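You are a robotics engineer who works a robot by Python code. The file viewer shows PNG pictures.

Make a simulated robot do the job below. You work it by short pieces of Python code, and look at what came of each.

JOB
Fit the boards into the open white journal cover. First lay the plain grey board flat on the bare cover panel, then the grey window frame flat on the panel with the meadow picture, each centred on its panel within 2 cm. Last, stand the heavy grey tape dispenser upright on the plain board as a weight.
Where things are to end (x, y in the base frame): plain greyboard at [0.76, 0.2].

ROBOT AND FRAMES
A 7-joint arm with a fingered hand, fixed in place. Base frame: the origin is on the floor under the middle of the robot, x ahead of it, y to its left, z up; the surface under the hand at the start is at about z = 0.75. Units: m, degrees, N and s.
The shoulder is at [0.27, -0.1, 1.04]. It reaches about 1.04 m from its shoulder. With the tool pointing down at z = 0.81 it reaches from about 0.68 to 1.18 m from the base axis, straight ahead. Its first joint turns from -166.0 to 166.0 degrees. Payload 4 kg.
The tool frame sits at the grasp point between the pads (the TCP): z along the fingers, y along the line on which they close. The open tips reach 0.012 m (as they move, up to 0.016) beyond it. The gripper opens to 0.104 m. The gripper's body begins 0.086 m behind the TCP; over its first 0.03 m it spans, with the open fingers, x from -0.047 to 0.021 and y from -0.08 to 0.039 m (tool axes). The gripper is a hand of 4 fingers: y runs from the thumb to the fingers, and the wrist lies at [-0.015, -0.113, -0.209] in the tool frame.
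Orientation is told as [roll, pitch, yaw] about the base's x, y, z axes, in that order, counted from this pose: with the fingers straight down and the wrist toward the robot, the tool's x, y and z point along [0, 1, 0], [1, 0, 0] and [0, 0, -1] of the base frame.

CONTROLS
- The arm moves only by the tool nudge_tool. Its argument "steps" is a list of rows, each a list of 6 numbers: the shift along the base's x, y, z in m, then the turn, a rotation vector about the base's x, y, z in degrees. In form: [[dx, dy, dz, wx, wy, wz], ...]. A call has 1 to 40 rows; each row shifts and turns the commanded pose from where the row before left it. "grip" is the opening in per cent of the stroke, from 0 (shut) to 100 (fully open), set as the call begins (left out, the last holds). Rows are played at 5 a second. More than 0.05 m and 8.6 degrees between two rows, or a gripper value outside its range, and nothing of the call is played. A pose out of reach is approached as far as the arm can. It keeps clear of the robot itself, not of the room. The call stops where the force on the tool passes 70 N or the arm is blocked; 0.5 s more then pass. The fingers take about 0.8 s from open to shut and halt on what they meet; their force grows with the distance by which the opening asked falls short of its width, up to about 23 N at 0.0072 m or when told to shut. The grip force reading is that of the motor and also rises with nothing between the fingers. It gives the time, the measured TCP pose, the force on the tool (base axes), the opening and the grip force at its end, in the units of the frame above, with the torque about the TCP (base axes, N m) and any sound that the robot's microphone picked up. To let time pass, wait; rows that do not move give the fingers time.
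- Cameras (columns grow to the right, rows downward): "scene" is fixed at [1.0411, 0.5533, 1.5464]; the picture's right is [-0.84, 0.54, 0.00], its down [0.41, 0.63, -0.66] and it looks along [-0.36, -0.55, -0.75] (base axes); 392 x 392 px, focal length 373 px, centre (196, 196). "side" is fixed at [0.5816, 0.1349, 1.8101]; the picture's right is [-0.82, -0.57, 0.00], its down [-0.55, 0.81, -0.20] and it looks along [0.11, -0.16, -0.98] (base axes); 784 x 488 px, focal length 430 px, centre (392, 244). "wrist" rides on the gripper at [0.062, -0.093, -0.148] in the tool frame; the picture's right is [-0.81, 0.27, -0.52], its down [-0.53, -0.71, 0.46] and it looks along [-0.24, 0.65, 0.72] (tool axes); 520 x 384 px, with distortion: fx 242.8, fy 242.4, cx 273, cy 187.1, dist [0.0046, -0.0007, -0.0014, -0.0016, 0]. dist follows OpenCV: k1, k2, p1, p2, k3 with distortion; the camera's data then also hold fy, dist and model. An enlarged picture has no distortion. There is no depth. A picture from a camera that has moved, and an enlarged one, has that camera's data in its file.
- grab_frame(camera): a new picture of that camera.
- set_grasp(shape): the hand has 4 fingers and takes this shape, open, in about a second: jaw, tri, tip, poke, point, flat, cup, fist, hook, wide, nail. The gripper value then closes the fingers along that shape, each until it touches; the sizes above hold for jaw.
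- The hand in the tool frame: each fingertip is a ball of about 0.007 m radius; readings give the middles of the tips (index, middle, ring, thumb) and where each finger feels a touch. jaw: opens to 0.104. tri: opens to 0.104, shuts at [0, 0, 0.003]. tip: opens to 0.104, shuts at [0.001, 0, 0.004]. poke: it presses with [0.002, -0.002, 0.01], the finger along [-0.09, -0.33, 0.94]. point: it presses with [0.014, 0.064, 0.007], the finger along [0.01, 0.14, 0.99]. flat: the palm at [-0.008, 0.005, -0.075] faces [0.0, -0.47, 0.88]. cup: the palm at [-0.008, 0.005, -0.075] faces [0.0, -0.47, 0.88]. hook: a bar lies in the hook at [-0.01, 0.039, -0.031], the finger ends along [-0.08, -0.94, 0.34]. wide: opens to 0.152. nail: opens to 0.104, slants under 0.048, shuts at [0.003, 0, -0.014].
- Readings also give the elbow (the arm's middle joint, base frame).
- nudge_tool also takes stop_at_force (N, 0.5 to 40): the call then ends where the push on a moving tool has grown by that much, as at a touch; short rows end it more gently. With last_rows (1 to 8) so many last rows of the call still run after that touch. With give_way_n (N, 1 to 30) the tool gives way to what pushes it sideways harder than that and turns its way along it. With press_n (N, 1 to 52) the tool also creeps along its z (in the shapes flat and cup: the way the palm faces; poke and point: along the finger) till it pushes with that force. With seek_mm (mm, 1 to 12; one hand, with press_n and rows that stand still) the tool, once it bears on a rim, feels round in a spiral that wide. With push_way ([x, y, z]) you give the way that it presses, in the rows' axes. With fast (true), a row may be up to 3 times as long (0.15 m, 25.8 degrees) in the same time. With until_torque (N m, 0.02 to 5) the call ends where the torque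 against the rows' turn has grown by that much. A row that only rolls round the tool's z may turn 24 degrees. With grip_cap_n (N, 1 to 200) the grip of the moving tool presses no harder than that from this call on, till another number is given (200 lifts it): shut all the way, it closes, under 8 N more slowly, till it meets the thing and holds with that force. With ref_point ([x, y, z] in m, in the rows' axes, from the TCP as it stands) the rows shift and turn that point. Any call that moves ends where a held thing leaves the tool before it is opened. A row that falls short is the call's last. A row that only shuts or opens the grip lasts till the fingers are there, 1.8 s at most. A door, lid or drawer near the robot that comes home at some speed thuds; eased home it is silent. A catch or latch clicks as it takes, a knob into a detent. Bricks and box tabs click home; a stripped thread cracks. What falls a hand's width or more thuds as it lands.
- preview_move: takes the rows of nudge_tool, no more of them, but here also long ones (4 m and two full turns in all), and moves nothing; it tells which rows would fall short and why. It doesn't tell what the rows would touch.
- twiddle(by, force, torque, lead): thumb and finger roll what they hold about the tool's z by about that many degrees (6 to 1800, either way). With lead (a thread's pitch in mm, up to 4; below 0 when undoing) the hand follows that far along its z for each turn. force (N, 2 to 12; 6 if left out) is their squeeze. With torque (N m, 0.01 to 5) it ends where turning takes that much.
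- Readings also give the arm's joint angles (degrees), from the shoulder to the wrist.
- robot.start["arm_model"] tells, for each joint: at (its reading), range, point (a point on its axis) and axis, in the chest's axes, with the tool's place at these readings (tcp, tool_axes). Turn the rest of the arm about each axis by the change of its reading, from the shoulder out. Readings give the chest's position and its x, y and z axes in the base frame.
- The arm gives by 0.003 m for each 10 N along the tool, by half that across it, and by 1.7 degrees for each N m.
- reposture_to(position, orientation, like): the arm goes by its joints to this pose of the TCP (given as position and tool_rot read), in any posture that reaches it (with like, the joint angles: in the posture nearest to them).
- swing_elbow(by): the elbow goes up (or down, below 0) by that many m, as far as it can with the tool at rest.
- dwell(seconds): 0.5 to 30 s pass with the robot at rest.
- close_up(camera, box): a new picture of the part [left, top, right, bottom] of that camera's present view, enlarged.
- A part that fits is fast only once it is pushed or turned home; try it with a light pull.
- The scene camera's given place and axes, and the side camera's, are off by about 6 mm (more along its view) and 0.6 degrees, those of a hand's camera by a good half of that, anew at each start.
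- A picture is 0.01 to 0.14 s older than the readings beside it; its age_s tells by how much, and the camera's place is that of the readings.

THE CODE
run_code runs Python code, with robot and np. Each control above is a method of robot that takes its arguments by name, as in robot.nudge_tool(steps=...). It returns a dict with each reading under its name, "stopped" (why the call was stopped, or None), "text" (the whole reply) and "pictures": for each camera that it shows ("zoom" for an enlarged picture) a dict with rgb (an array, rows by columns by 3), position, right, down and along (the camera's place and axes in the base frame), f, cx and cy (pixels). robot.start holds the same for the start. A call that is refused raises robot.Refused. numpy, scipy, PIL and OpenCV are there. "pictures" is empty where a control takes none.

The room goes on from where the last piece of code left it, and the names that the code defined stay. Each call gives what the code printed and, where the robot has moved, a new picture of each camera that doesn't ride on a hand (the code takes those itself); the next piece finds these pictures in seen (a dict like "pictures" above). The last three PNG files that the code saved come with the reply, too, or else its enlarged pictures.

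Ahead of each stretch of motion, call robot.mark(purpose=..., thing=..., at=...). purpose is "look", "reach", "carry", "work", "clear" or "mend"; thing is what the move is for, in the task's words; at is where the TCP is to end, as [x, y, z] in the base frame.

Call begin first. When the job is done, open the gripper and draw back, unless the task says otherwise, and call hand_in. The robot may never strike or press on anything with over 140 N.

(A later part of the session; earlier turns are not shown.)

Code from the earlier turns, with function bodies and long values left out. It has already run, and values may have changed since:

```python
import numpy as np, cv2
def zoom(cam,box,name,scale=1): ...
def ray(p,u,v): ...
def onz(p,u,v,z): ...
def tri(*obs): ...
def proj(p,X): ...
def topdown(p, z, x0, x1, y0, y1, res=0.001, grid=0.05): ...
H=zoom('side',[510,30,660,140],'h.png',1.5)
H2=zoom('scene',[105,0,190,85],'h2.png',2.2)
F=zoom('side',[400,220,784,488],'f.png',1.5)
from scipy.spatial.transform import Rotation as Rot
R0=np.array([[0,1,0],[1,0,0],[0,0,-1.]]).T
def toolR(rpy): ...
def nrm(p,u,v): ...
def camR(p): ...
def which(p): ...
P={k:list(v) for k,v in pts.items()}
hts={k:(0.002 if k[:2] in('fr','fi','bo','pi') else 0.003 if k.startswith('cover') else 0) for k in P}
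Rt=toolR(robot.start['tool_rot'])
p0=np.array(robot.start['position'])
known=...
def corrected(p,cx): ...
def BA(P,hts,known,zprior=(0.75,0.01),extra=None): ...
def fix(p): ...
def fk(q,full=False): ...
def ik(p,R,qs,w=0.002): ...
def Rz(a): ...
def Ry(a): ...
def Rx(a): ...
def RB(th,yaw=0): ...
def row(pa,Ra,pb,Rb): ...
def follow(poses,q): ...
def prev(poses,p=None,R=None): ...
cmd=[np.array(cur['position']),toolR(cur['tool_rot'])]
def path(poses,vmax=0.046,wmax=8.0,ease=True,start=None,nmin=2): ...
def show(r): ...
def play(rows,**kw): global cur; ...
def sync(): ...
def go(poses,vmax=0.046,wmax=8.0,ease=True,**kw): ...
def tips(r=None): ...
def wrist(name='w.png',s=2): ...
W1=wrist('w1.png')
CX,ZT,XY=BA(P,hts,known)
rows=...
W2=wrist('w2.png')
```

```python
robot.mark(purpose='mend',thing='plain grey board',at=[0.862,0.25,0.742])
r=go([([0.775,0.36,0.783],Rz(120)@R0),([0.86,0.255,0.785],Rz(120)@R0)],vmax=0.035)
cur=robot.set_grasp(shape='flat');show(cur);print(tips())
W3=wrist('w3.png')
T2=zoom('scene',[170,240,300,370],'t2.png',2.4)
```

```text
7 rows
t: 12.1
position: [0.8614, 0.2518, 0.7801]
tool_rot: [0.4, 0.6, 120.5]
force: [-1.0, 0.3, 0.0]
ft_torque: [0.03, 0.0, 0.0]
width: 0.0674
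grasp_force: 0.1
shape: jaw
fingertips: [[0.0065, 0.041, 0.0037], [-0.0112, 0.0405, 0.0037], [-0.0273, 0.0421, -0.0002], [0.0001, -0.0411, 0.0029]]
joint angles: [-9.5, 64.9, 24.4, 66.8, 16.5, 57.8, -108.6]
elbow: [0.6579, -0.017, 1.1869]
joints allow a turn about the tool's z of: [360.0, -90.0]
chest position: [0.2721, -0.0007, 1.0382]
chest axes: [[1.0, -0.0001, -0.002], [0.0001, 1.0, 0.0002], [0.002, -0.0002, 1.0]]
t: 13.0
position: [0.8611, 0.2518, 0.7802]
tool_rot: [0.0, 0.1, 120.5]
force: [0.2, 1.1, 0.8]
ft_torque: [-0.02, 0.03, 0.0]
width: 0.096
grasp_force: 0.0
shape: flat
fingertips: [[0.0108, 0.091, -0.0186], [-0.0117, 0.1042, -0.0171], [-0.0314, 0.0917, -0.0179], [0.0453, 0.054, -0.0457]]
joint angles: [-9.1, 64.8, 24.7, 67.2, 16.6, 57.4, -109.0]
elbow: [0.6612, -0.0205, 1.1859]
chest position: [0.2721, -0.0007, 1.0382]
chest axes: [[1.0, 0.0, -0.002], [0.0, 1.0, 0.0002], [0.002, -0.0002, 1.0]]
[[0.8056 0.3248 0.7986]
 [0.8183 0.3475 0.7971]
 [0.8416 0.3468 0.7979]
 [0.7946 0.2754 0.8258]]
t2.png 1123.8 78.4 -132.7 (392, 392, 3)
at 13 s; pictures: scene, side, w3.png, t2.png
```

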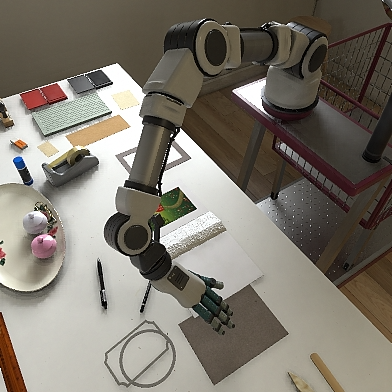

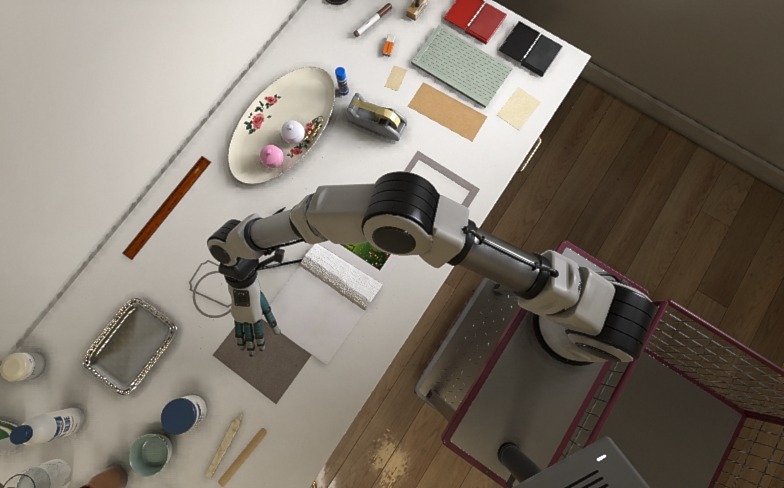

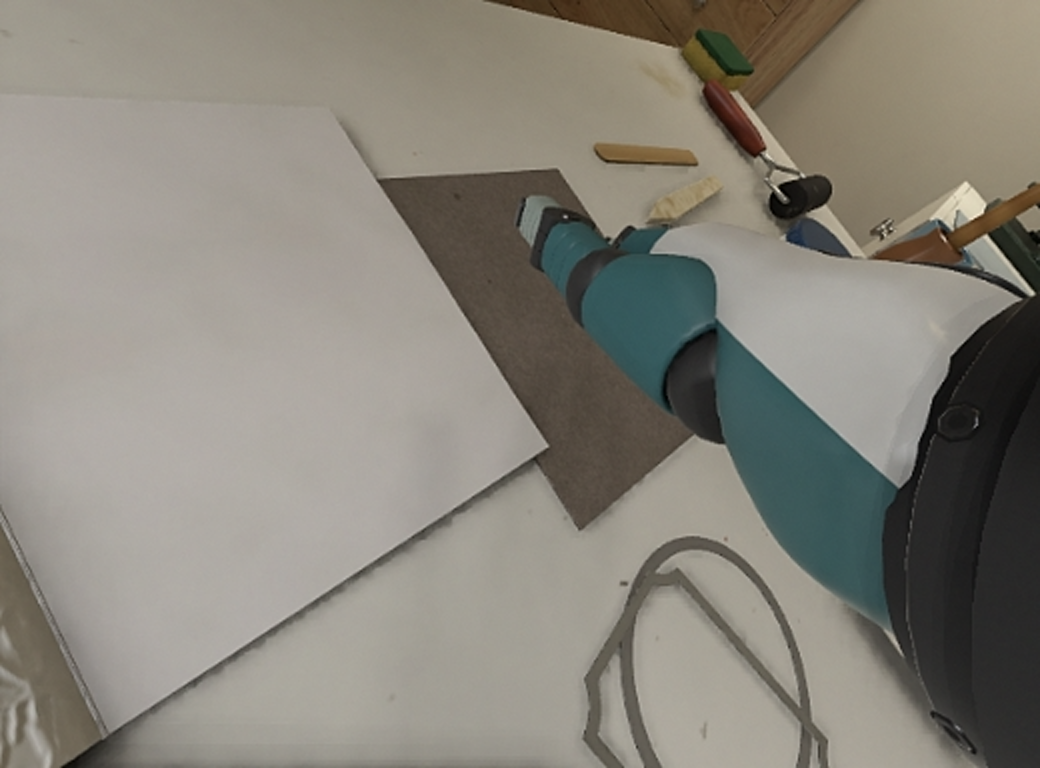

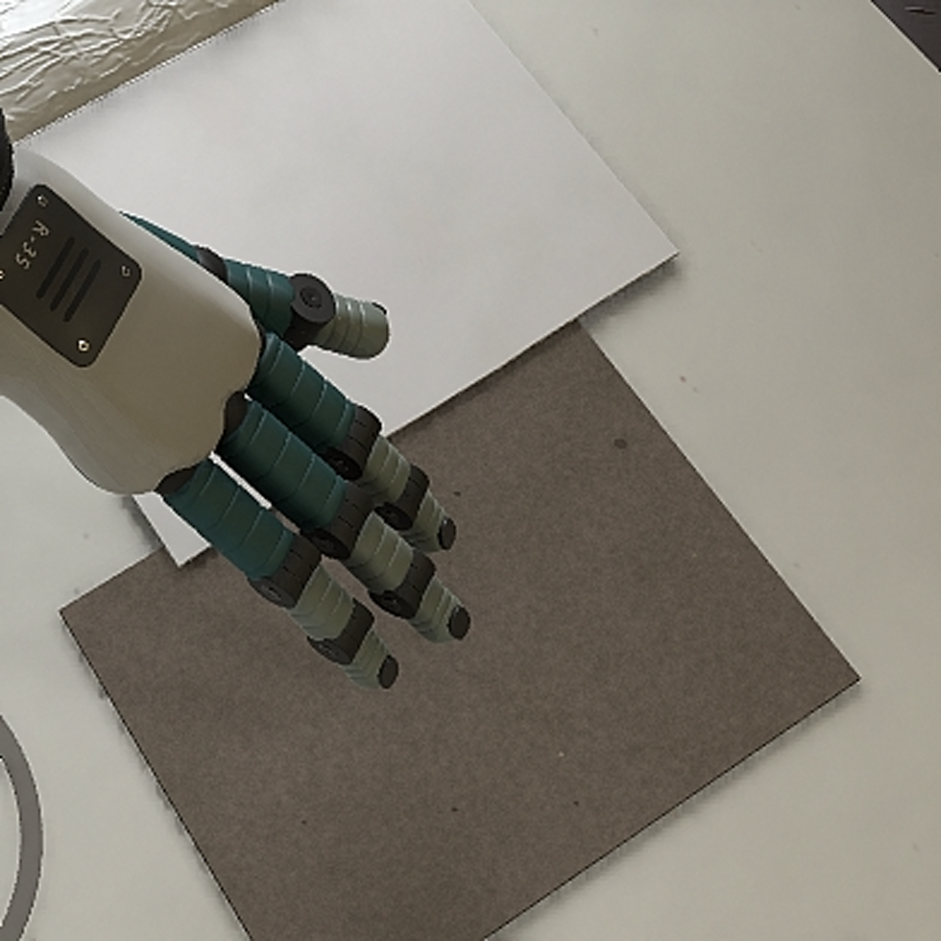

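```python
sync()
robot.mark(purpose='reach',thing='plain grey board',at=[0.861,0.252,0.742])
r=play([[0,0,-0.005,0,0,0]]*6+[[0,0,-0.003,0,0,0]]*5,stop_at_force=3)
print(tips())
robot.mark(purpose='work',thing='plain grey board',at=[0.65,0.278,0.742])
rows=[[0,0,0,0,0,0],[0,0,0,0,0,0],[0,0.003,0,0,0,0],[0,0.006,0,0,0,0],[-0.002,0.007,0,0,0,0],[-0.006,0.006,0,0,0,0],[-0.008,0.003,0,0,0,0],[-0.008,0.001,0,0,0,0]]
r=play(rows,press_n=5,push_way=[0,0,-1])
print(tips())
W4=wrist('w4.png')
T2=zoom('scene',[170,240,300,370],'t2.png',2.4)
```

```text
t: 16.3
position: [0.8601, 0.2555, 0.7371]
tool_rot: [-0.3, -0.1, 120.5]
force: [0.9, -0.3, 0.6]
ft_torque: [0.23, 0.07, -0.05]
width: 0.096
grasp_force: 0.0
shape: flat
fingertips: [[0.0123, 0.0959, -0.0249], [-0.0106, 0.1069, -0.0205], [-0.0328, 0.0975, -0.0235], [0.0408, 0.0558, -0.0469]]
touch: [-, [-0.0111, 0.1073, -0.0149], -, -]
joint angles: [-9.4, 69.2, 24.9, 65.5, 16.1, 55.3, -110.6]
elbow: [0.6711, -0.0193, 1.1571]
joints allow a turn about the tool's z of: [260.0, -60.0]
chest position: [0.2721, -0.0008, 1.0382]
chest axes: [[1.0, 0.0, -0.002], [0.0, 1.0, 0.0002], [0.002, -0.0002, 1.0]]
[[0.8007 0.3318 0.7621]
 [0.8149 0.3529 0.7578]
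 [0.8388 0.3561 0.7609]
 [0.7965 0.2827 0.7839]]
t: 18.4
position: [0.8379, 0.2826, 0.7358]
tool_rot: [-0.3, -0.7, 120.2]
force: [1.5, 0.1, 4.4]
ft_torque: [0.47, 0.23, -0.09]
width: 0.096
grasp_force: 0.1
shape: flat
fingertips: [[0.0123, 0.0959, -0.0249], [-0.0123, 0.107, -0.0197], [-0.0328, 0.0975, -0.0235], [0.0408, 0.0558, -0.0469]]
touch: [-, [-0.0123, 0.1061, -0.0138], -, -]
joint angles: [-10.7, 68.4, 26.1, 69.0, 16.9, 51.6, -109.4]
elbow: [0.6637, -0.0073, 1.1624]
joints allow a turn about the tool's z of: [360.0, -90.0]
chest position: [0.272, -0.0007, 1.0382]
chest axes: [[1.0, 0.0, -0.0019], [0.0, 1.0, 0.0002], [0.0019, -0.0002, 1.0]]
[[0.7791 0.359  0.7618]
 [0.7947 0.381  0.7569]
 [0.8172 0.383  0.7607]
 [0.7746 0.3097 0.7832]]
t2.png 1123.8 78.4 -132.7 (392, 392, 3)
at 18 s; pictures: scene, side, w4.png, t2.png
```

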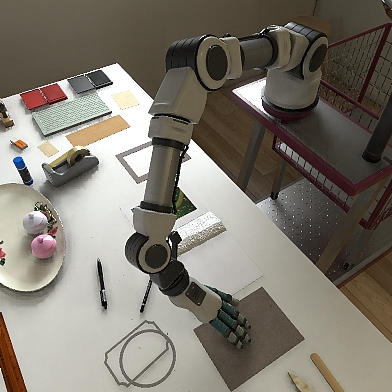

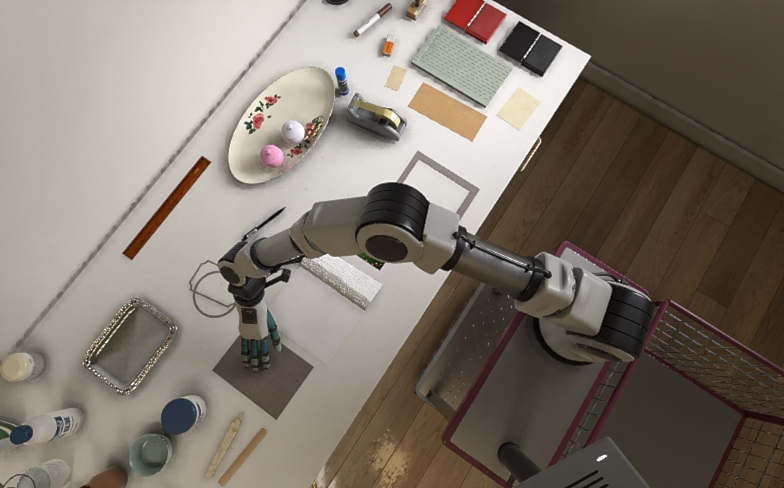

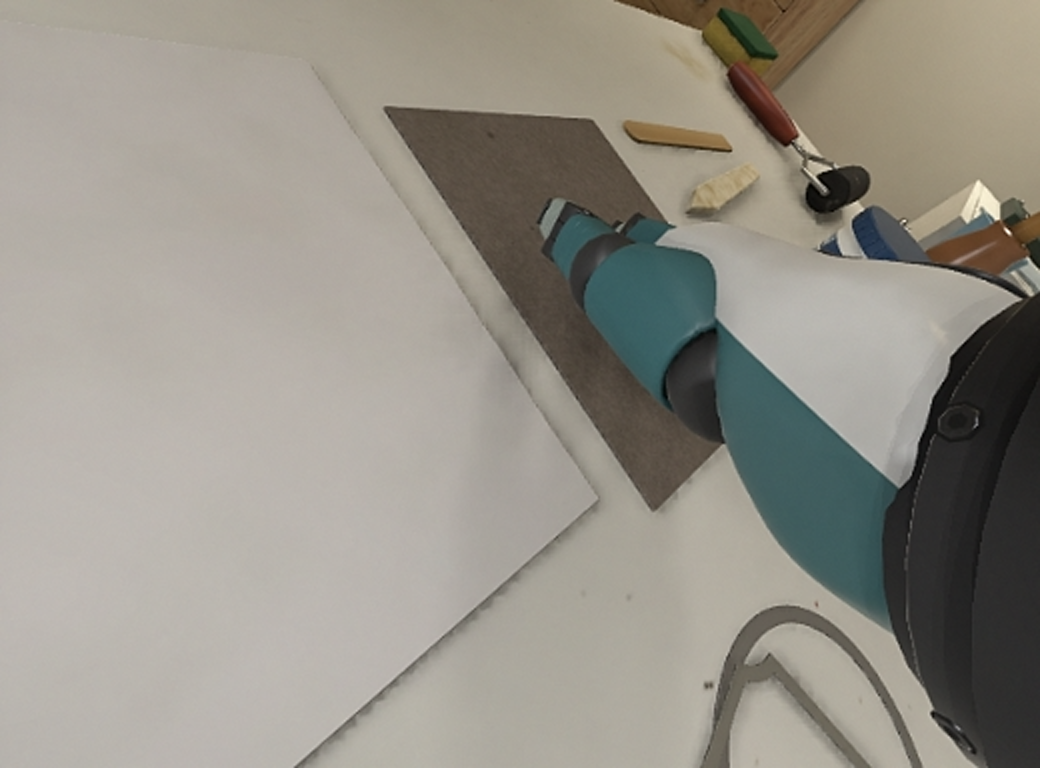

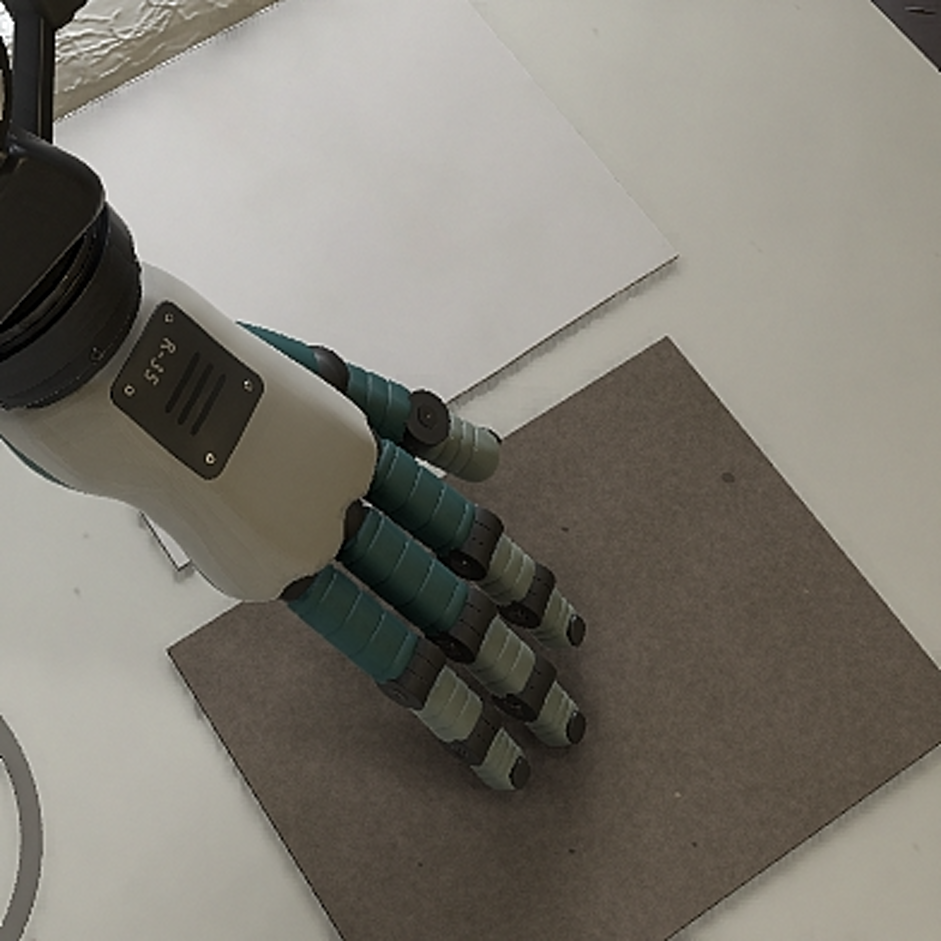

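```python
for k,(u,v) in {'board far-right':(581,530),'board near-left':(557,168),'cover far-left':(549,447),'cover near-left':(330,107),'cover far-spineL':(108,735)}.items():
    P[k].append((W3,u/2,v/2))
for k,(u,v) in {'board far-left':(771,682),'board near-left':(523,310),'cover near-left':(104,302)}.items():
    P[k].append((W2,u/2,v/2))
CX,ZT,XY=BA(P,hts,known,zprior=(0.75,0.001))
for k in XY: print(k,XY[k])
def und(p):
    q=fix(p);return q
def wz(p,u,v,z):
    q=fix(p);n=nrm(p,u,v);d=q['along']+q['right']*n[0]+q['down']*n[1];return q['position']+d*(z-q['position'][2])/d[2]
print('NR',wz(W4,384/2,106/2,0.752),wz(T2,667/2.4,336/2.4,0.752))
print('FR',wz(W4,653/2,511/2,0.752),wz(T2,167/2.4,651/2.4,0.752))
print('NL',wz(W4,592/2,119/2,0.752))
print('cover FL',wz(W4,599/2,498/2,0.752),wz(T2,177/2.4,570/2.4,0.752),'NL',wz(T2,678/2.4,256/2.4,0.752))
print('stick',wz(W4,624/2,128/2,0.752))
for u,v in [(357,0),(0,548)]: print('edge',wz(F,u/1.5,v/1.5,ZT))
print(wz(W2,0+300/2,16/2,ZT),wz(W2,680/2,86/2,ZT))
```

```text
cost 24.72495214630395 zt 0.7507752605366593 +- 0.0010006674045822807
side [ 0.0044 -0.0012  0.0007] [0.2402 0.1287 0.4438]
scene [-0.0004 -0.0003 -0.0064] [-0.4818  0.4009  0.0763]
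wrist [0.001  0.0044 0.0012] [-0.1918 -0.0253 -0.2832]
board far-right [0.8989 0.2692]
board far-left [0.904 0.412]
board near-left [0.7108 0.4165]
cover far-left [0.8613 0.2778]
cover near-left [0.6651 0.2789]
cover near-spineL [0.662  0.1243]
cover far-spineL [0.8589 0.123 ]
cover far-spineR [0.8592 0.0528]
cover near-spineR [0.6633 0.0472]
cover far-right [ 0.8634 -0.1004]
pic1 [ 0.8411 -0.0756]
pic2 [ 0.6882 -0.0772]
pic3 [0.6866 0.0223]
pic4 [0.8404 0.0236]
fr1 [ 0.7847 -0.2964]
fr2 [ 0.5934 -0.2965]
fr3 [ 0.5914 -0.1571]
fr4 [ 0.7818 -0.1515]
fi1 [ 0.7674 -0.2766]
fi2 [ 0.6125 -0.2767]
fi3 [ 0.6101 -0.177 ]
fi4 [ 0.7661 -0.1732]
kraft1 [ 0.8775 -0.3881]
kraft2 [ 0.6791 -0.3988]
kraft3 [ 0.6839 -0.482 ]
kraft4 [ 0.8821 -0.4715]
cardFL [ 0.6654 -0.5009]
cardNL [ 0.5929 -0.4955]
cardFR [ 0.6587 -0.605 ]
cardNR [ 0.5857 -0.599 ]
tcorner [ 0.542  -0.7968]
NR [0.6844 0.3001 0.752 ] [0.6864 0.2991 0.752 ]
FR [0.8772 0.2957 0.752 ] [0.878  0.2973 0.752 ]
NL [0.6875 0.4454 0.752 ]
cover FL [0.8608 0.2778 0.752 ] [0.862  0.2781 0.752 ] NL [0.6647 0.2787 0.752 ]
stick [0.6945 0.475  0.752 ]
edge [ 0.5413 -0.2336  0.7508]
edge [0.5411 0.3455 0.7508]
[0.5236 0.4092 0.7508] [0.5413 0.81   0.7508]
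at 18 s; pictures: none, as the robot has not moved
```

```python
robot.mark(purpose='work',thing='plain grey board',at=[0.645,0.283,0.736])
w=np.array([0.3,0.6,0.9]+[1]*8+[0.8,0.5,0.25]);w=w/w.sum()
r=play([[float(-0.193*a),0,0,0,0,0] for a in w],press_n=5,push_way=[0,0,-1])
print(tips())
W5=wrist('w5.png')
T2=zoom('scene',[230,215,380,365],'t2.png',2.4)
A2=zoom('side',[230,320,390,460],'a2.png',1.5)
```

```text
t: 21.7
position: [0.644, 0.2795, 0.7348]
tool_rot: [-0.3, -0.6, 120.2]
force: [0.2, 0.1, 4.5]
ft_torque: [0.4, 0.19, -0.1]
width: 0.096
grasp_force: 0.1
shape: flat
fingertips: [[0.0123, 0.0959, -0.0249], [-0.0102, 0.1062, -0.0196], [-0.0328, 0.0975, -0.0235], [0.0408, 0.0558, -0.0469]]
touch: [-, [-0.01, 0.106, -0.0148], -, -]
joint angles: [-6.1, 57.5, 35.8, 107.8, 20.4, 23.2, -111.5]
elbow: [0.6401, -0.0386, 1.2415]
joints allow a turn about the tool's z of: [360.0, -150.0]
chest position: [0.2719, -0.0008, 1.0382]
chest axes: [[1.0, 0.0, -0.0018], [0.0, 1.0, 0.0003], [0.0018, -0.0003, 1.0]]
[[0.5852 0.3559 0.7606]
 [0.5994 0.3762 0.7556]
 [0.6233 0.38   0.7595]
 [0.5807 0.3067 0.7821]]
t2.png 974.0 -88.9 -49.7 (392, 392, 3)
a2.png 1499.6 677.8 -264.9 (488, 784, 3)
at 22 s; pictures: scene, side, w5.png, t2.png, a2.png
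```

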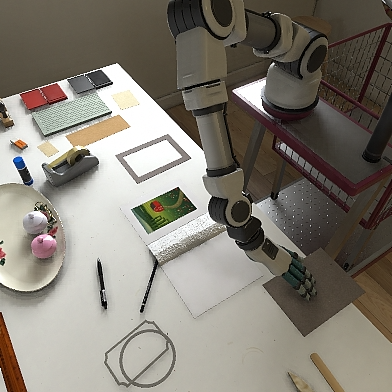

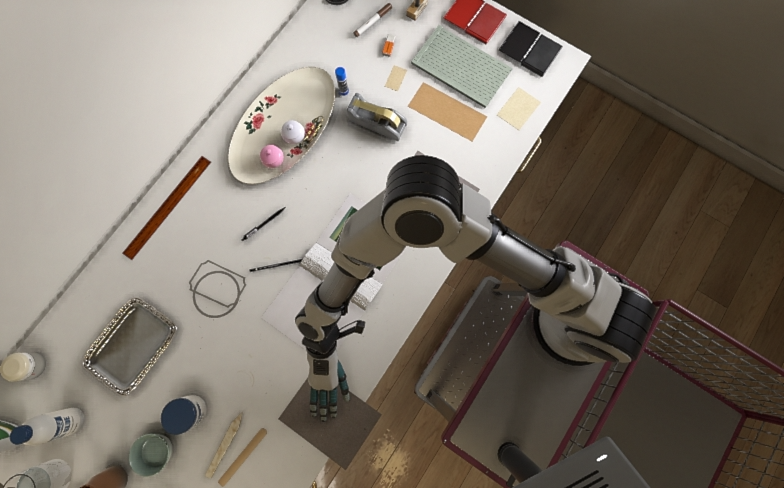

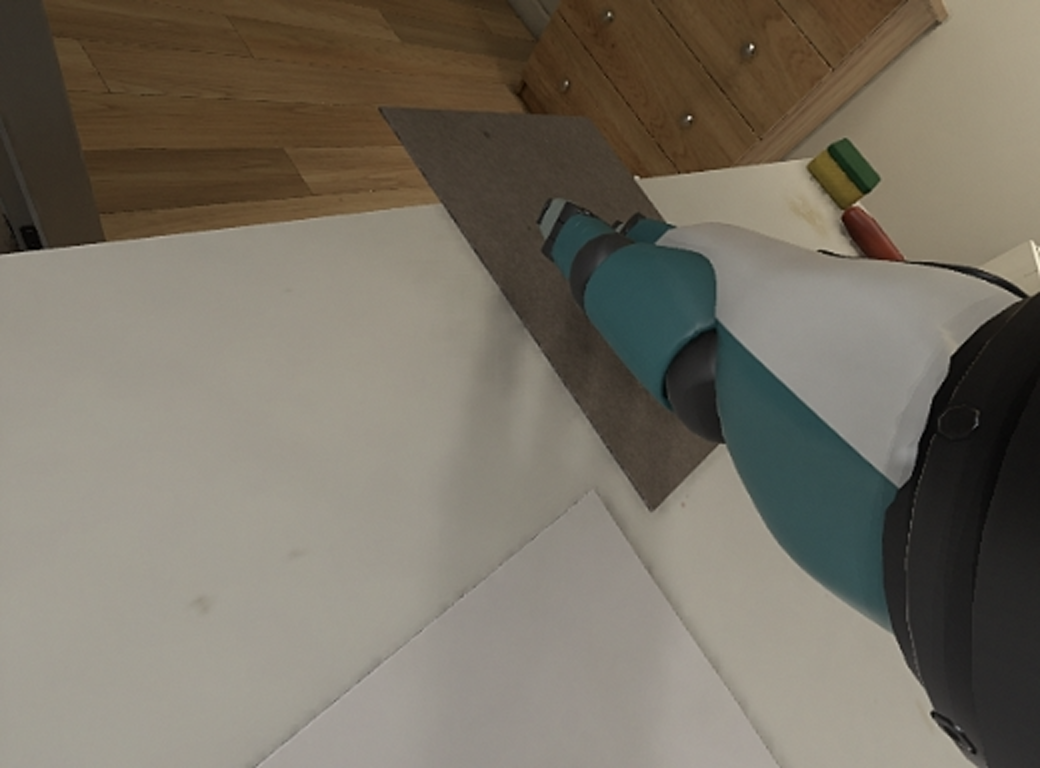

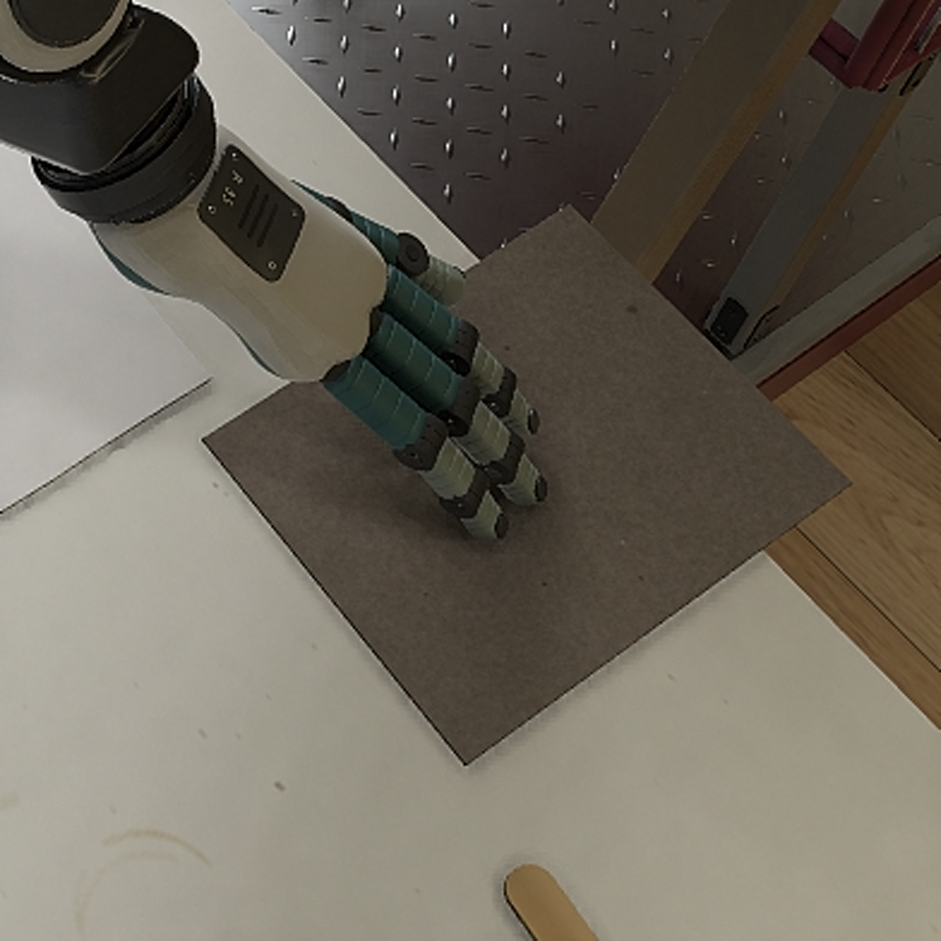

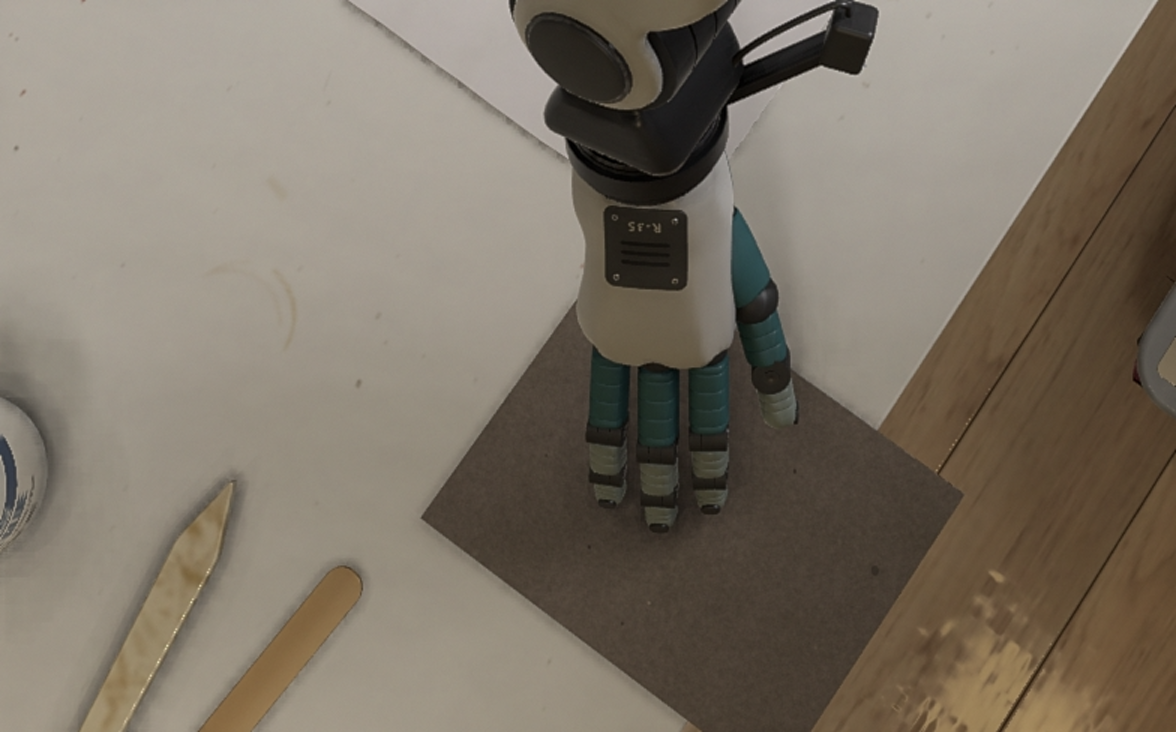

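```python
zb=0.7515
print('NR',wz(W5,379/2,108/2,zb),wz(T2,567/2.4,205/2.4,zb),wz(A2,963/1.5,492/1.5,zb))
print('NL',wz(W5,587/2,117/2,zb),wz(T2,852/2.4,484/2.4,zb))
print('FR',wz(W5,652/2,512/2,zb),wz(T2,202/2.4,439/2.4,zb))
print('FL',wz(T2,466/2.4,765/2.4,zb),wz(A2,421/1.5,517/1.5,zb))
print('edge',wz(W5,0,254/2,0.75),wz(W5,440/2,204/2,0.75),wz(W5,640/2,178/2,0.75))
for k,(a,b) in dict(MCP=((408,350),(335,357)),PIP=((328,412),(318,508)),DIP=((283,435),(298,585)),tip=((262,430),(278,625)),tCMC=((600,415),(503,255)),tMCP=((600,505),(535,385)),tIP=((578,572),(575,468)),ttip=((580,598),(585,517))).items():
    x,e=tri((fix(H),a[0]/1.5,a[1]/1.5),(fix(H2),b[0]/2.2,b[1]/2.2));print(k,Rt.T@(x-p0),np.round(e[0],4))
def RA(th,yaw=0): return Rz(yaw)@Ry(-(90-th))@R0
sync()
for name,poses in dict(B=[([0.62,0.3,0.8],Rz(120)@R0),([0.46,0.37,0.83],RB(50)),([0.46,0.37,0.77],RB(25)),([0.51,0.37,0.752],RB(25)),([0.6,0.3,0.87],RB(25)),([0.68,0.2,0.83],RB(25)),([0.68,0.2,0.77],RB(50)),([0.70,0.2,0.775],RB(80))],
   A=[([0.62,0.3,0.8],Rz(120)@R0),([0.5,0.37,0.85],Rz(40)@R0),([0.46,0.37,0.77],RA(30)),([0.51,0.37,0.752],RA(30)),([0.6,0.3,0.87],RA(30)),([0.68,0.2,0.83],RA(30)),([0.68,0.2,0.77],RA(50))]).items():
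    print(name);prev(poses)
```

```text
NR [0.4921 0.2977 0.7515] [0.493  0.2963 0.7515] [0.4949 0.297  0.7515]
NL [0.4927 0.4429 0.7515] [0.4932 0.4415 0.7515]
FR [0.6851 0.2958 0.7515] [0.6837 0.2961 0.7515]
FL [0.6865 0.4396 0.7515] [0.6881 0.4399 0.7515]
edge [0.5395 0.1734 0.75  ] [0.5407 0.2969 0.75  ] [0.5404 0.4544 0.75  ]
MCP [ 0.0184  0.0335 -0.0831] 0.0002
PIP [ 0.0173  0.0444 -0.0374] 0.0002
DIP [ 0.0154  0.0532 -0.0133] 0.0006
tip [0.0083 0.0597 0.0013] 0.0003
tCMC [ 0.0179 -0.0259 -0.0993] 0.0007
tMCP [ 0.0028 -0.0436 -0.0466] 0.0017
tIP [ 0.0081 -0.0523 -0.019 ] 0.0009
ttip [-0.0005 -0.0596  0.0038] 0.0012
B
every row is in reach
fingertips at the last pose, as now bent (base frame): [[0.602, 0.19, 0.781], [0.593, 0.212, 0.774], [0.601, 0.235, 0.78], [0.637, 0.162, 0.811]]
A
would fall short: row 5, 6, 7 (row 5: the arm would meet the robot's body; short by 0.042 m and 0.0 degrees; another posture of the arm reaches the last pose)
fingertips at the last pose, as now bent (base frame): [[0.739, 0.214, 0.85], [0.75, 0.192, 0.852], [0.741, 0.169, 0.85], [0.694, 0.242, 0.842]]
at 22 s; pictures: scene, side
```

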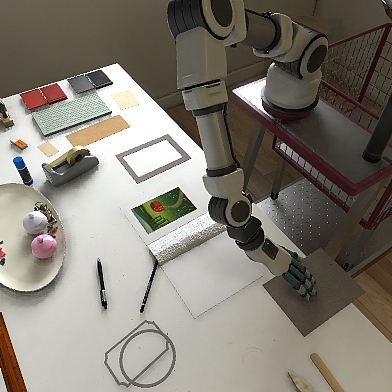

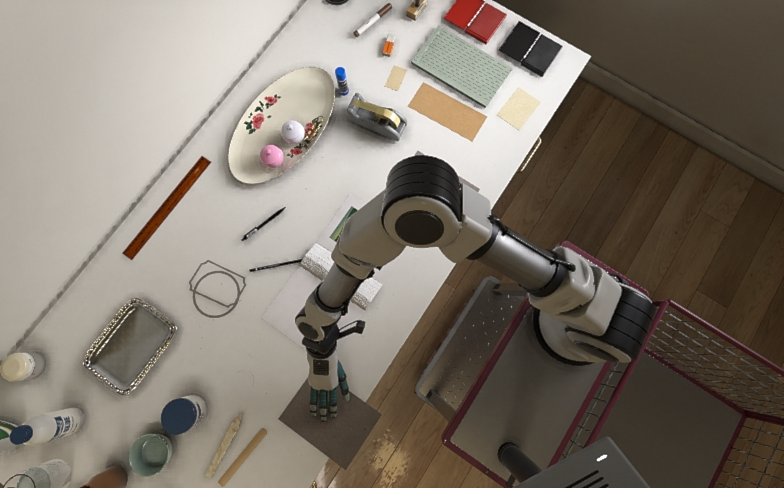

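```python
def handpts(r=None):
    f=np.array((r or cur)['fingertips'])
    return np.r_[f,[[0.02,0.04,-0.08],[-0.045,0.04,-0.08],[0.02,-0.08,-0.11],[-0.045,-0.08,-0.11],[0.062,-0.093,-0.148],[-0.015,-0.113,-0.209]]]
def trace(rows,pts_,every=1):
    p,R=cmd[0].copy(),cmd[1].copy()
    for i,w in enumerate(rows):
        p=p+np.array(w[:3]);R=Rot.from_rotvec(w[3:],degrees=True).as_matrix()@R
        X=p+pts_@R.T
        if i%every==0: print(i,np.round(p,3),'lowest',np.round(X[np.argmin(X[:,2])],3),'minx',np.round(X[np.argmin(X[:,0])],3))
poses=[([0.64,0.283,0.77],Rz(120)@R0),([0.57,0.34,0.815],Rz(-35)@RB(72)),([0.475,0.37,0.81],Rz(-5)@RB(38)),([0.455,0.37,0.77],RB(20))]
rows=path(poses,vmax=0.035,wmax=7)
trace(rows,handpts())
print(robot.preview_move(steps=rows)['text'])
```

```text
0 [0.643 0.28  0.748] lowest [0.599 0.377 0.769] minx [0.58  0.308 0.796]
1 [0.638 0.285 0.775] lowest [0.593 0.382 0.794] minx [0.575 0.312 0.821]
2 [0.621 0.301 0.795] lowest [0.567 0.394 0.807] minx [0.553 0.325 0.838]
3 [0.605 0.315 0.805] lowest [0.542 0.403 0.81 ] minx [0.531 0.381 0.816]
4 [0.59  0.327 0.811] lowest [0.518 0.409 0.808] minx [0.509 0.386 0.816]
5 [0.576 0.337 0.815] lowest [0.498 0.411 0.804] minx [0.49  0.388 0.812]
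6 [0.564 0.343 0.815] lowest [0.479 0.408 0.797] minx [0.474 0.385 0.806]
7 [0.551 0.348 0.815] lowest [0.461 0.405 0.789] minx [0.458 0.382 0.798]
8 [0.536 0.354 0.815] lowest [0.444 0.401 0.781] minx [0.442 0.378 0.791]
9 [0.52  0.36  0.814] lowest [0.428 0.398 0.772] minx [0.427 0.375 0.782]
10 [0.504 0.365 0.813] lowest [0.413 0.395 0.762] minx [0.413 0.372 0.773]
11 [0.49  0.368 0.812] lowest [0.402 0.392 0.752] minx [0.402 0.392 0.752]
12 [0.478 0.37  0.81 ] lowest [0.396 0.388 0.741] minx [0.389 0.359 0.831]
13 [0.468 0.37  0.805] lowest [0.395 0.385 0.727] minx [0.357 0.391 1.014]
14 [0.461 0.37  0.789] lowest [0.396 0.382 0.703] minx [0.325 0.389 0.984]
15 [0.457 0.37  0.776] lowest [0.399 0.381 0.685] minx [0.306 0.386 0.96 ]
16 [0.455 0.37  0.77 ] lowest [0.4   0.38  0.677] minx [0.297 0.385 0.948]
every row is in reach
fingertips at the last pose, as now bent (base frame): [[0.4, 0.36, 0.687], [0.402, 0.382, 0.676], [0.401, 0.405, 0.686], [0.393, 0.332, 0.732]]
at 22 s; pictures: scene, side
```

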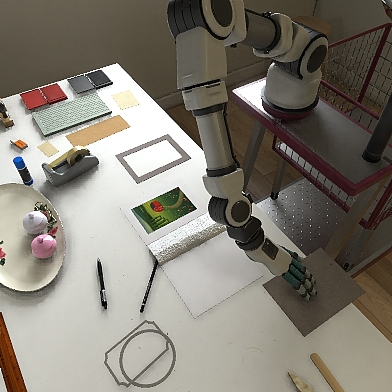

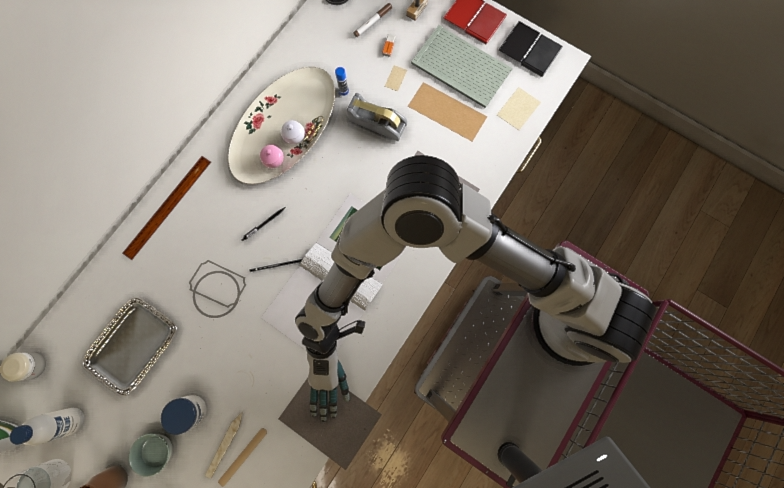

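```python
robot.mark(purpose='reach',thing='plain grey board',at=[0.505,0.37,0.753])
poses=[([0.64,0.283,0.77],Rz(120)@R0),([0.57,0.34,0.81],Rz(-35)@RB(72)),([0.485,0.37,0.805],Rz(-5)@RB(38)),([0.465,0.37,0.768],RB(20))]
r=go(poses,vmax=0.035,wmax=7)
cur=robot.set_grasp(shape='tip');show(cur);print(tips())
W6=wrist('w6.png')
T2=zoom('scene',[260,215,392,347],'t2.png',2.4)
A2=zoom('side',[280,360,460,488],'a2.png',1.5)
```

```text
17 rows
t: 27.2
position: [0.4665, 0.3722, 0.7686]
tool_rot: [0.2, 70.5, -180.0]
force: [0.6, 0.1, 0.1]
ft_torque: [-0.02, 0.01, 0.03]
width: 0.096
grasp_force: 0.0
shape: flat
fingertips: [[0.0123, 0.0959, -0.0249], [-0.0092, 0.1066, -0.0188], [-0.0328, 0.0975, -0.0235], [0.0408, 0.0558, -0.0469]]
joint angles: [-59.4, 54.1, 33.2, 115.3, -86.7, 59.4, -22.9]
elbow: [0.4347, 0.2237, 1.2582]
joints allow a turn about the tool's z of: [10.0, -120.0]
chest position: [0.2717, 0.0007, 1.0388]
chest axes: [[1.0, 0.0001, -0.0015], [-0.0001, 1.0, -0.0007], [0.0015, 0.0007, 1.0]]
t: 28.1
position: [0.4664, 0.3721, 0.7687]
tool_rot: [0.2, 70.5, -179.9]
force: [1.0, -0.1, -0.5]
ft_torque: [0.0, -0.01, -0.03]
width: 0.0931
grasp_force: 0.1
shape: tip
fingertips: [[-0.0002, 0.06, 0.0022], [-0.008, -0.0032, -0.0457], [-0.0248, -0.0069, -0.0501], [0.0104, -0.0523, 0.0041]]
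joint angles: [-59.4, 54.1, 33.2, 115.3, -86.7, 59.4, -22.9]
elbow: [0.4347, 0.2237, 1.2582]
chest position: [0.2717, 0.0007, 1.0388]
chest axes: [[1.0, 0.0, -0.0015], [0.0, 1.0, -0.0007], [0.0015, 0.0007, 1.0]]
[[0.4484 0.3723 0.7114]
 [0.4244 0.3802 0.787 ]
 [0.4215 0.397  0.7919]
 [0.4877 0.3617 0.8166]]
t2.png 1106.8 -190.1 -56.4 (392, 392, 3)
a2.png 1640.2 475.9 -442.2 (488, 784, 3)
at 29 s; pictures: scene, side, w6.png, t2.png, a2.png
```

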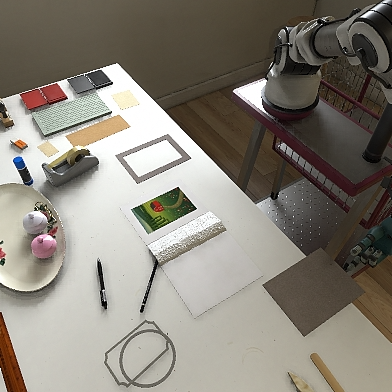

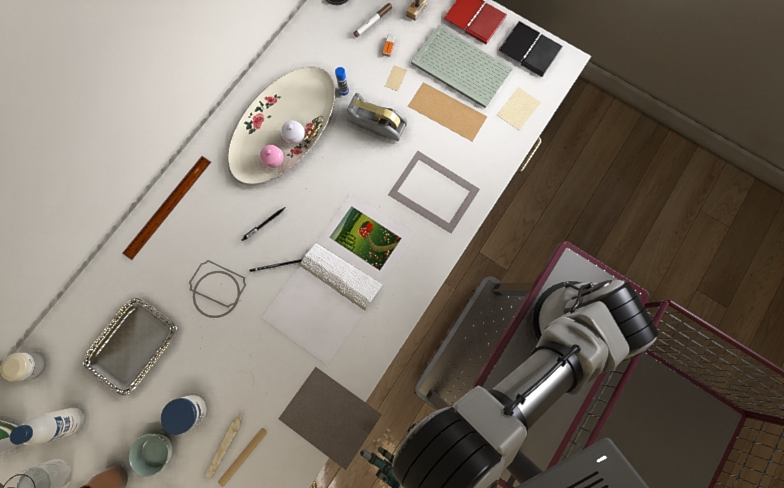

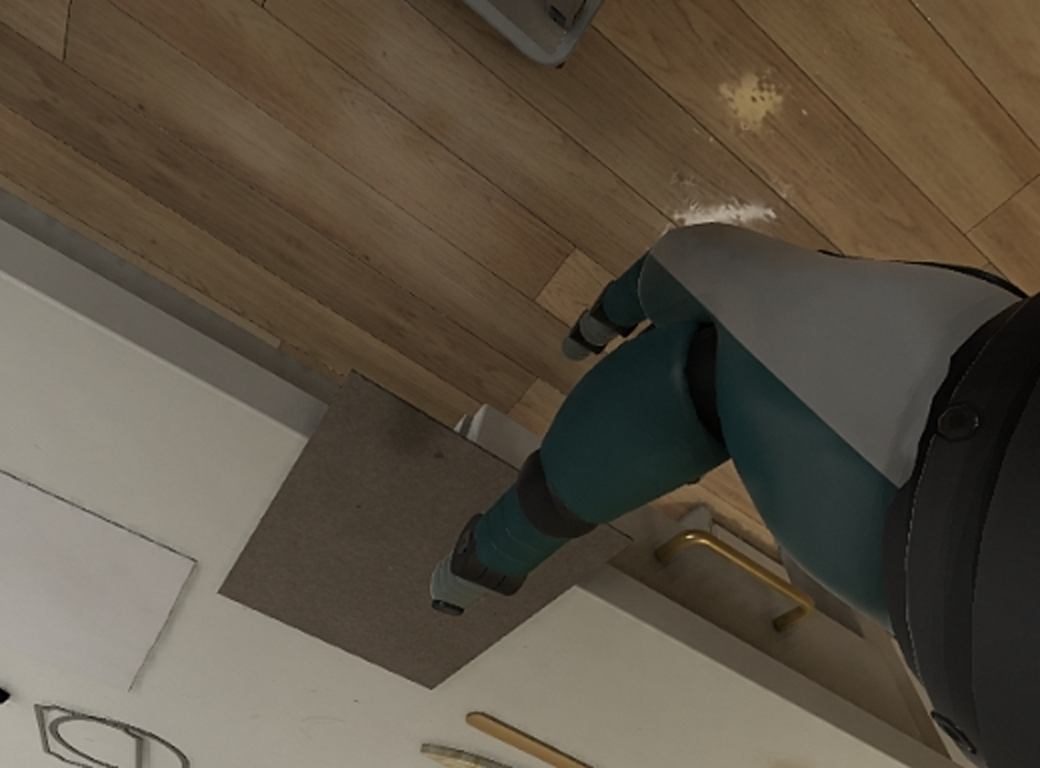

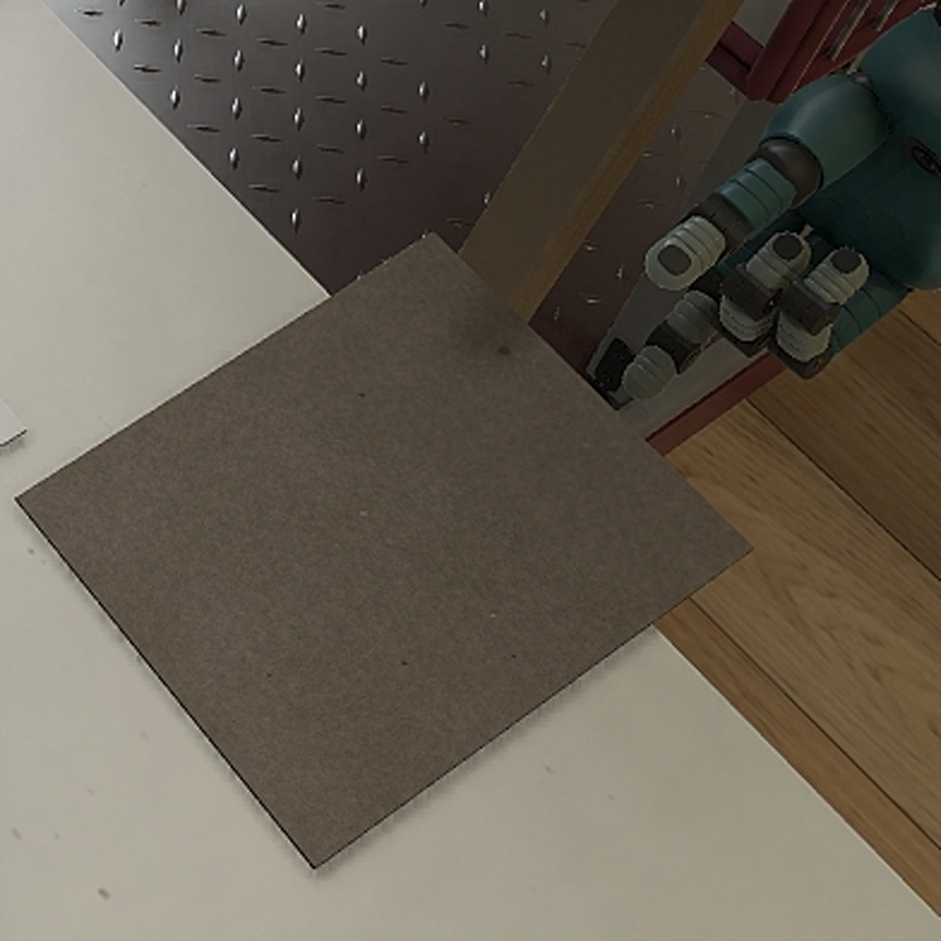

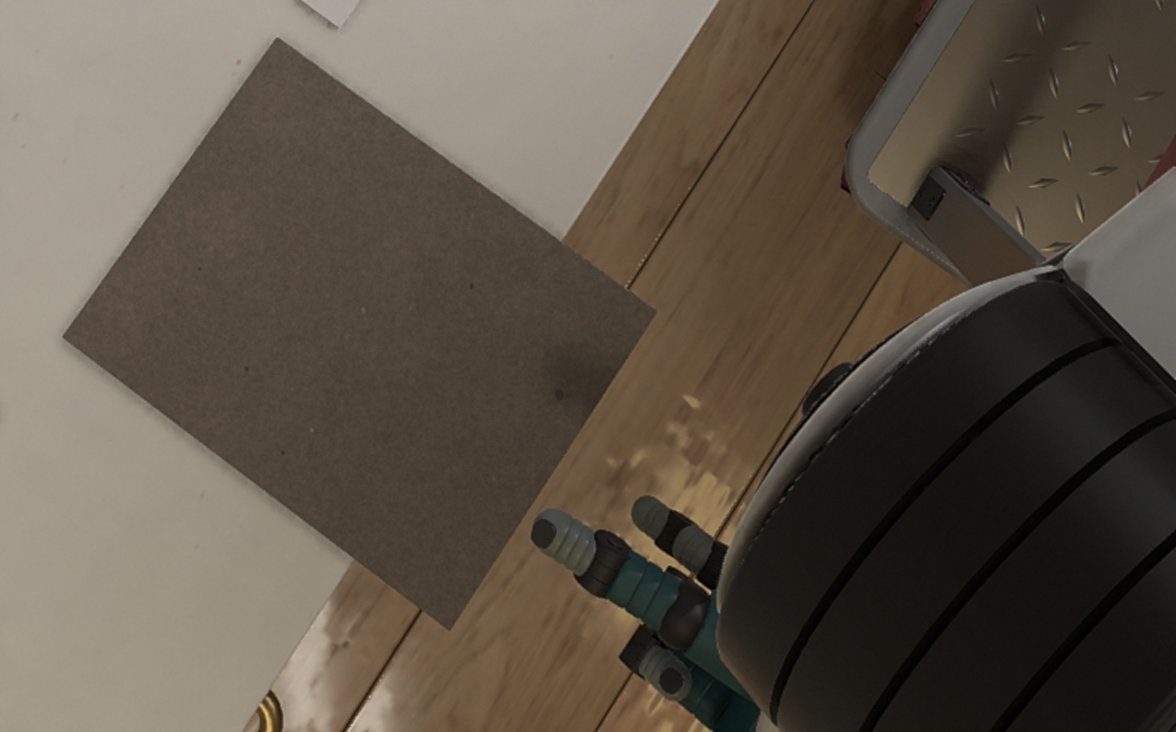

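```python
for k,(u,v) in dict(NR=(353,371),NL=(632,540),FR=(219,592),FL=(432,689),cNL=(196,560),cFL=(131,690)).items(): print(k,wz(W6,u/2,v/2,0.7515))
print('edge',wz(W6,305/2,438/2,0.75),wz(W6,578/2,586/2,0.75))
Rc=toolR(cur['tool_rot']);pc=np.array(cur['position'])
def onplane(p,u,v,X0,n):
    q=fix(p);m=nrm(p,u,v);d=q['along']+q['right']*m[0]+q['down']*m[1];return q['position']+d*((X0-q['position'])@n)/(d@n)
for k,(u,v,xt) in dict(midPIP=(755,335,-0.008),ringPIP=(812,360,-0.027),midDIP=(755,285,-0.008),midtip=(783,256,-0.008),itip=(648,375,0),ttip=(675,262,0.0104)).items():
    print(k,Rc.T@(onplane(T2,u/2.4,v/2.4,pc+Rc[:,0]*xt,Rc[:,0])-pc))
```

```text
NR [0.4925 0.2971 0.7515]
NL [0.495  0.4411 0.7515]
FR [0.6846 0.2954 0.7515]
FL [0.6902 0.4394 0.7515]
cNL [0.6634 0.2768 0.7515]
cFL [0.8612 0.277  0.7515]
edge [0.5402 0.2938 0.75  ] [0.5412 0.4449 0.75  ]
midPIP [-0.008   0.0693 -0.0428]
ringPIP [-0.027   0.0662 -0.0493]
midDIP [-0.008   0.0001 -0.0331]
midtip [-0.008  -0.0077 -0.0445]
itip [-0.      0.0453  0.0023]
ttip [ 0.0104 -0.0173 -0.0144]
at 29 s; pictures: none, as the robot has not moved
```

```python
def goto(p,R=None,via=(),**kw):
    # aims the measured pose at p by shifting the commanded one
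    off=cmd[0]-np.array(cur['position'])
    R=cmd[1] if R is None else R
    return go([(np.array(a)+off,b) for a,b in via]+[(np.array(p)+off,R)],**kw)
r=goto([0.5062,0.370,0.7522],RB(20),vmax=0.012,grip=30)
print(tips())
W7=wrist('w7.png')
T2=zoom('scene',[300,240,392,332],'t2.png',2.4)
```

```text
6 rows
t: 33.1
position: [0.5062, 0.3695, 0.7526]
tool_rot: [0.2, 70.5, -179.9]
force: [0.3, -0.7, 0.0]
ft_torque: [0.0, 0.03, 0.0]
width: 0.0288
grasp_force: 0.1
shape: tip
fingertips: [[0.0017, 0.0104, 0.0013], [-0.0092, -0.0039, -0.0493], [-0.0245, -0.0067, -0.0573], [0.0013, -0.0144, 0.0001]]
joint angles: [-56.8, 55.5, 30.7, 114.3, -90.1, 56.8, -24.2]
elbow: [0.4573, 0.2197, 1.251]
joints allow a turn about the tool's z of: [20.0, -140.0]
chest position: [0.2718, 0.0007, 1.0388]
chest axes: [[1.0, 0.0, -0.0015], [0.0, 1.0, -0.0007], [0.0015, 0.0007, 1.0]]
[[0.504  0.3678 0.7424]
 [0.461  0.3788 0.7727]
 [0.4545 0.3941 0.778 ]
 [0.5111 0.3682 0.7661]]
t2.png 1588.0 -443.1 -187.5 (392, 392, 3)
at 33 s; pictures: scene, side, w7.png, t2.png
```

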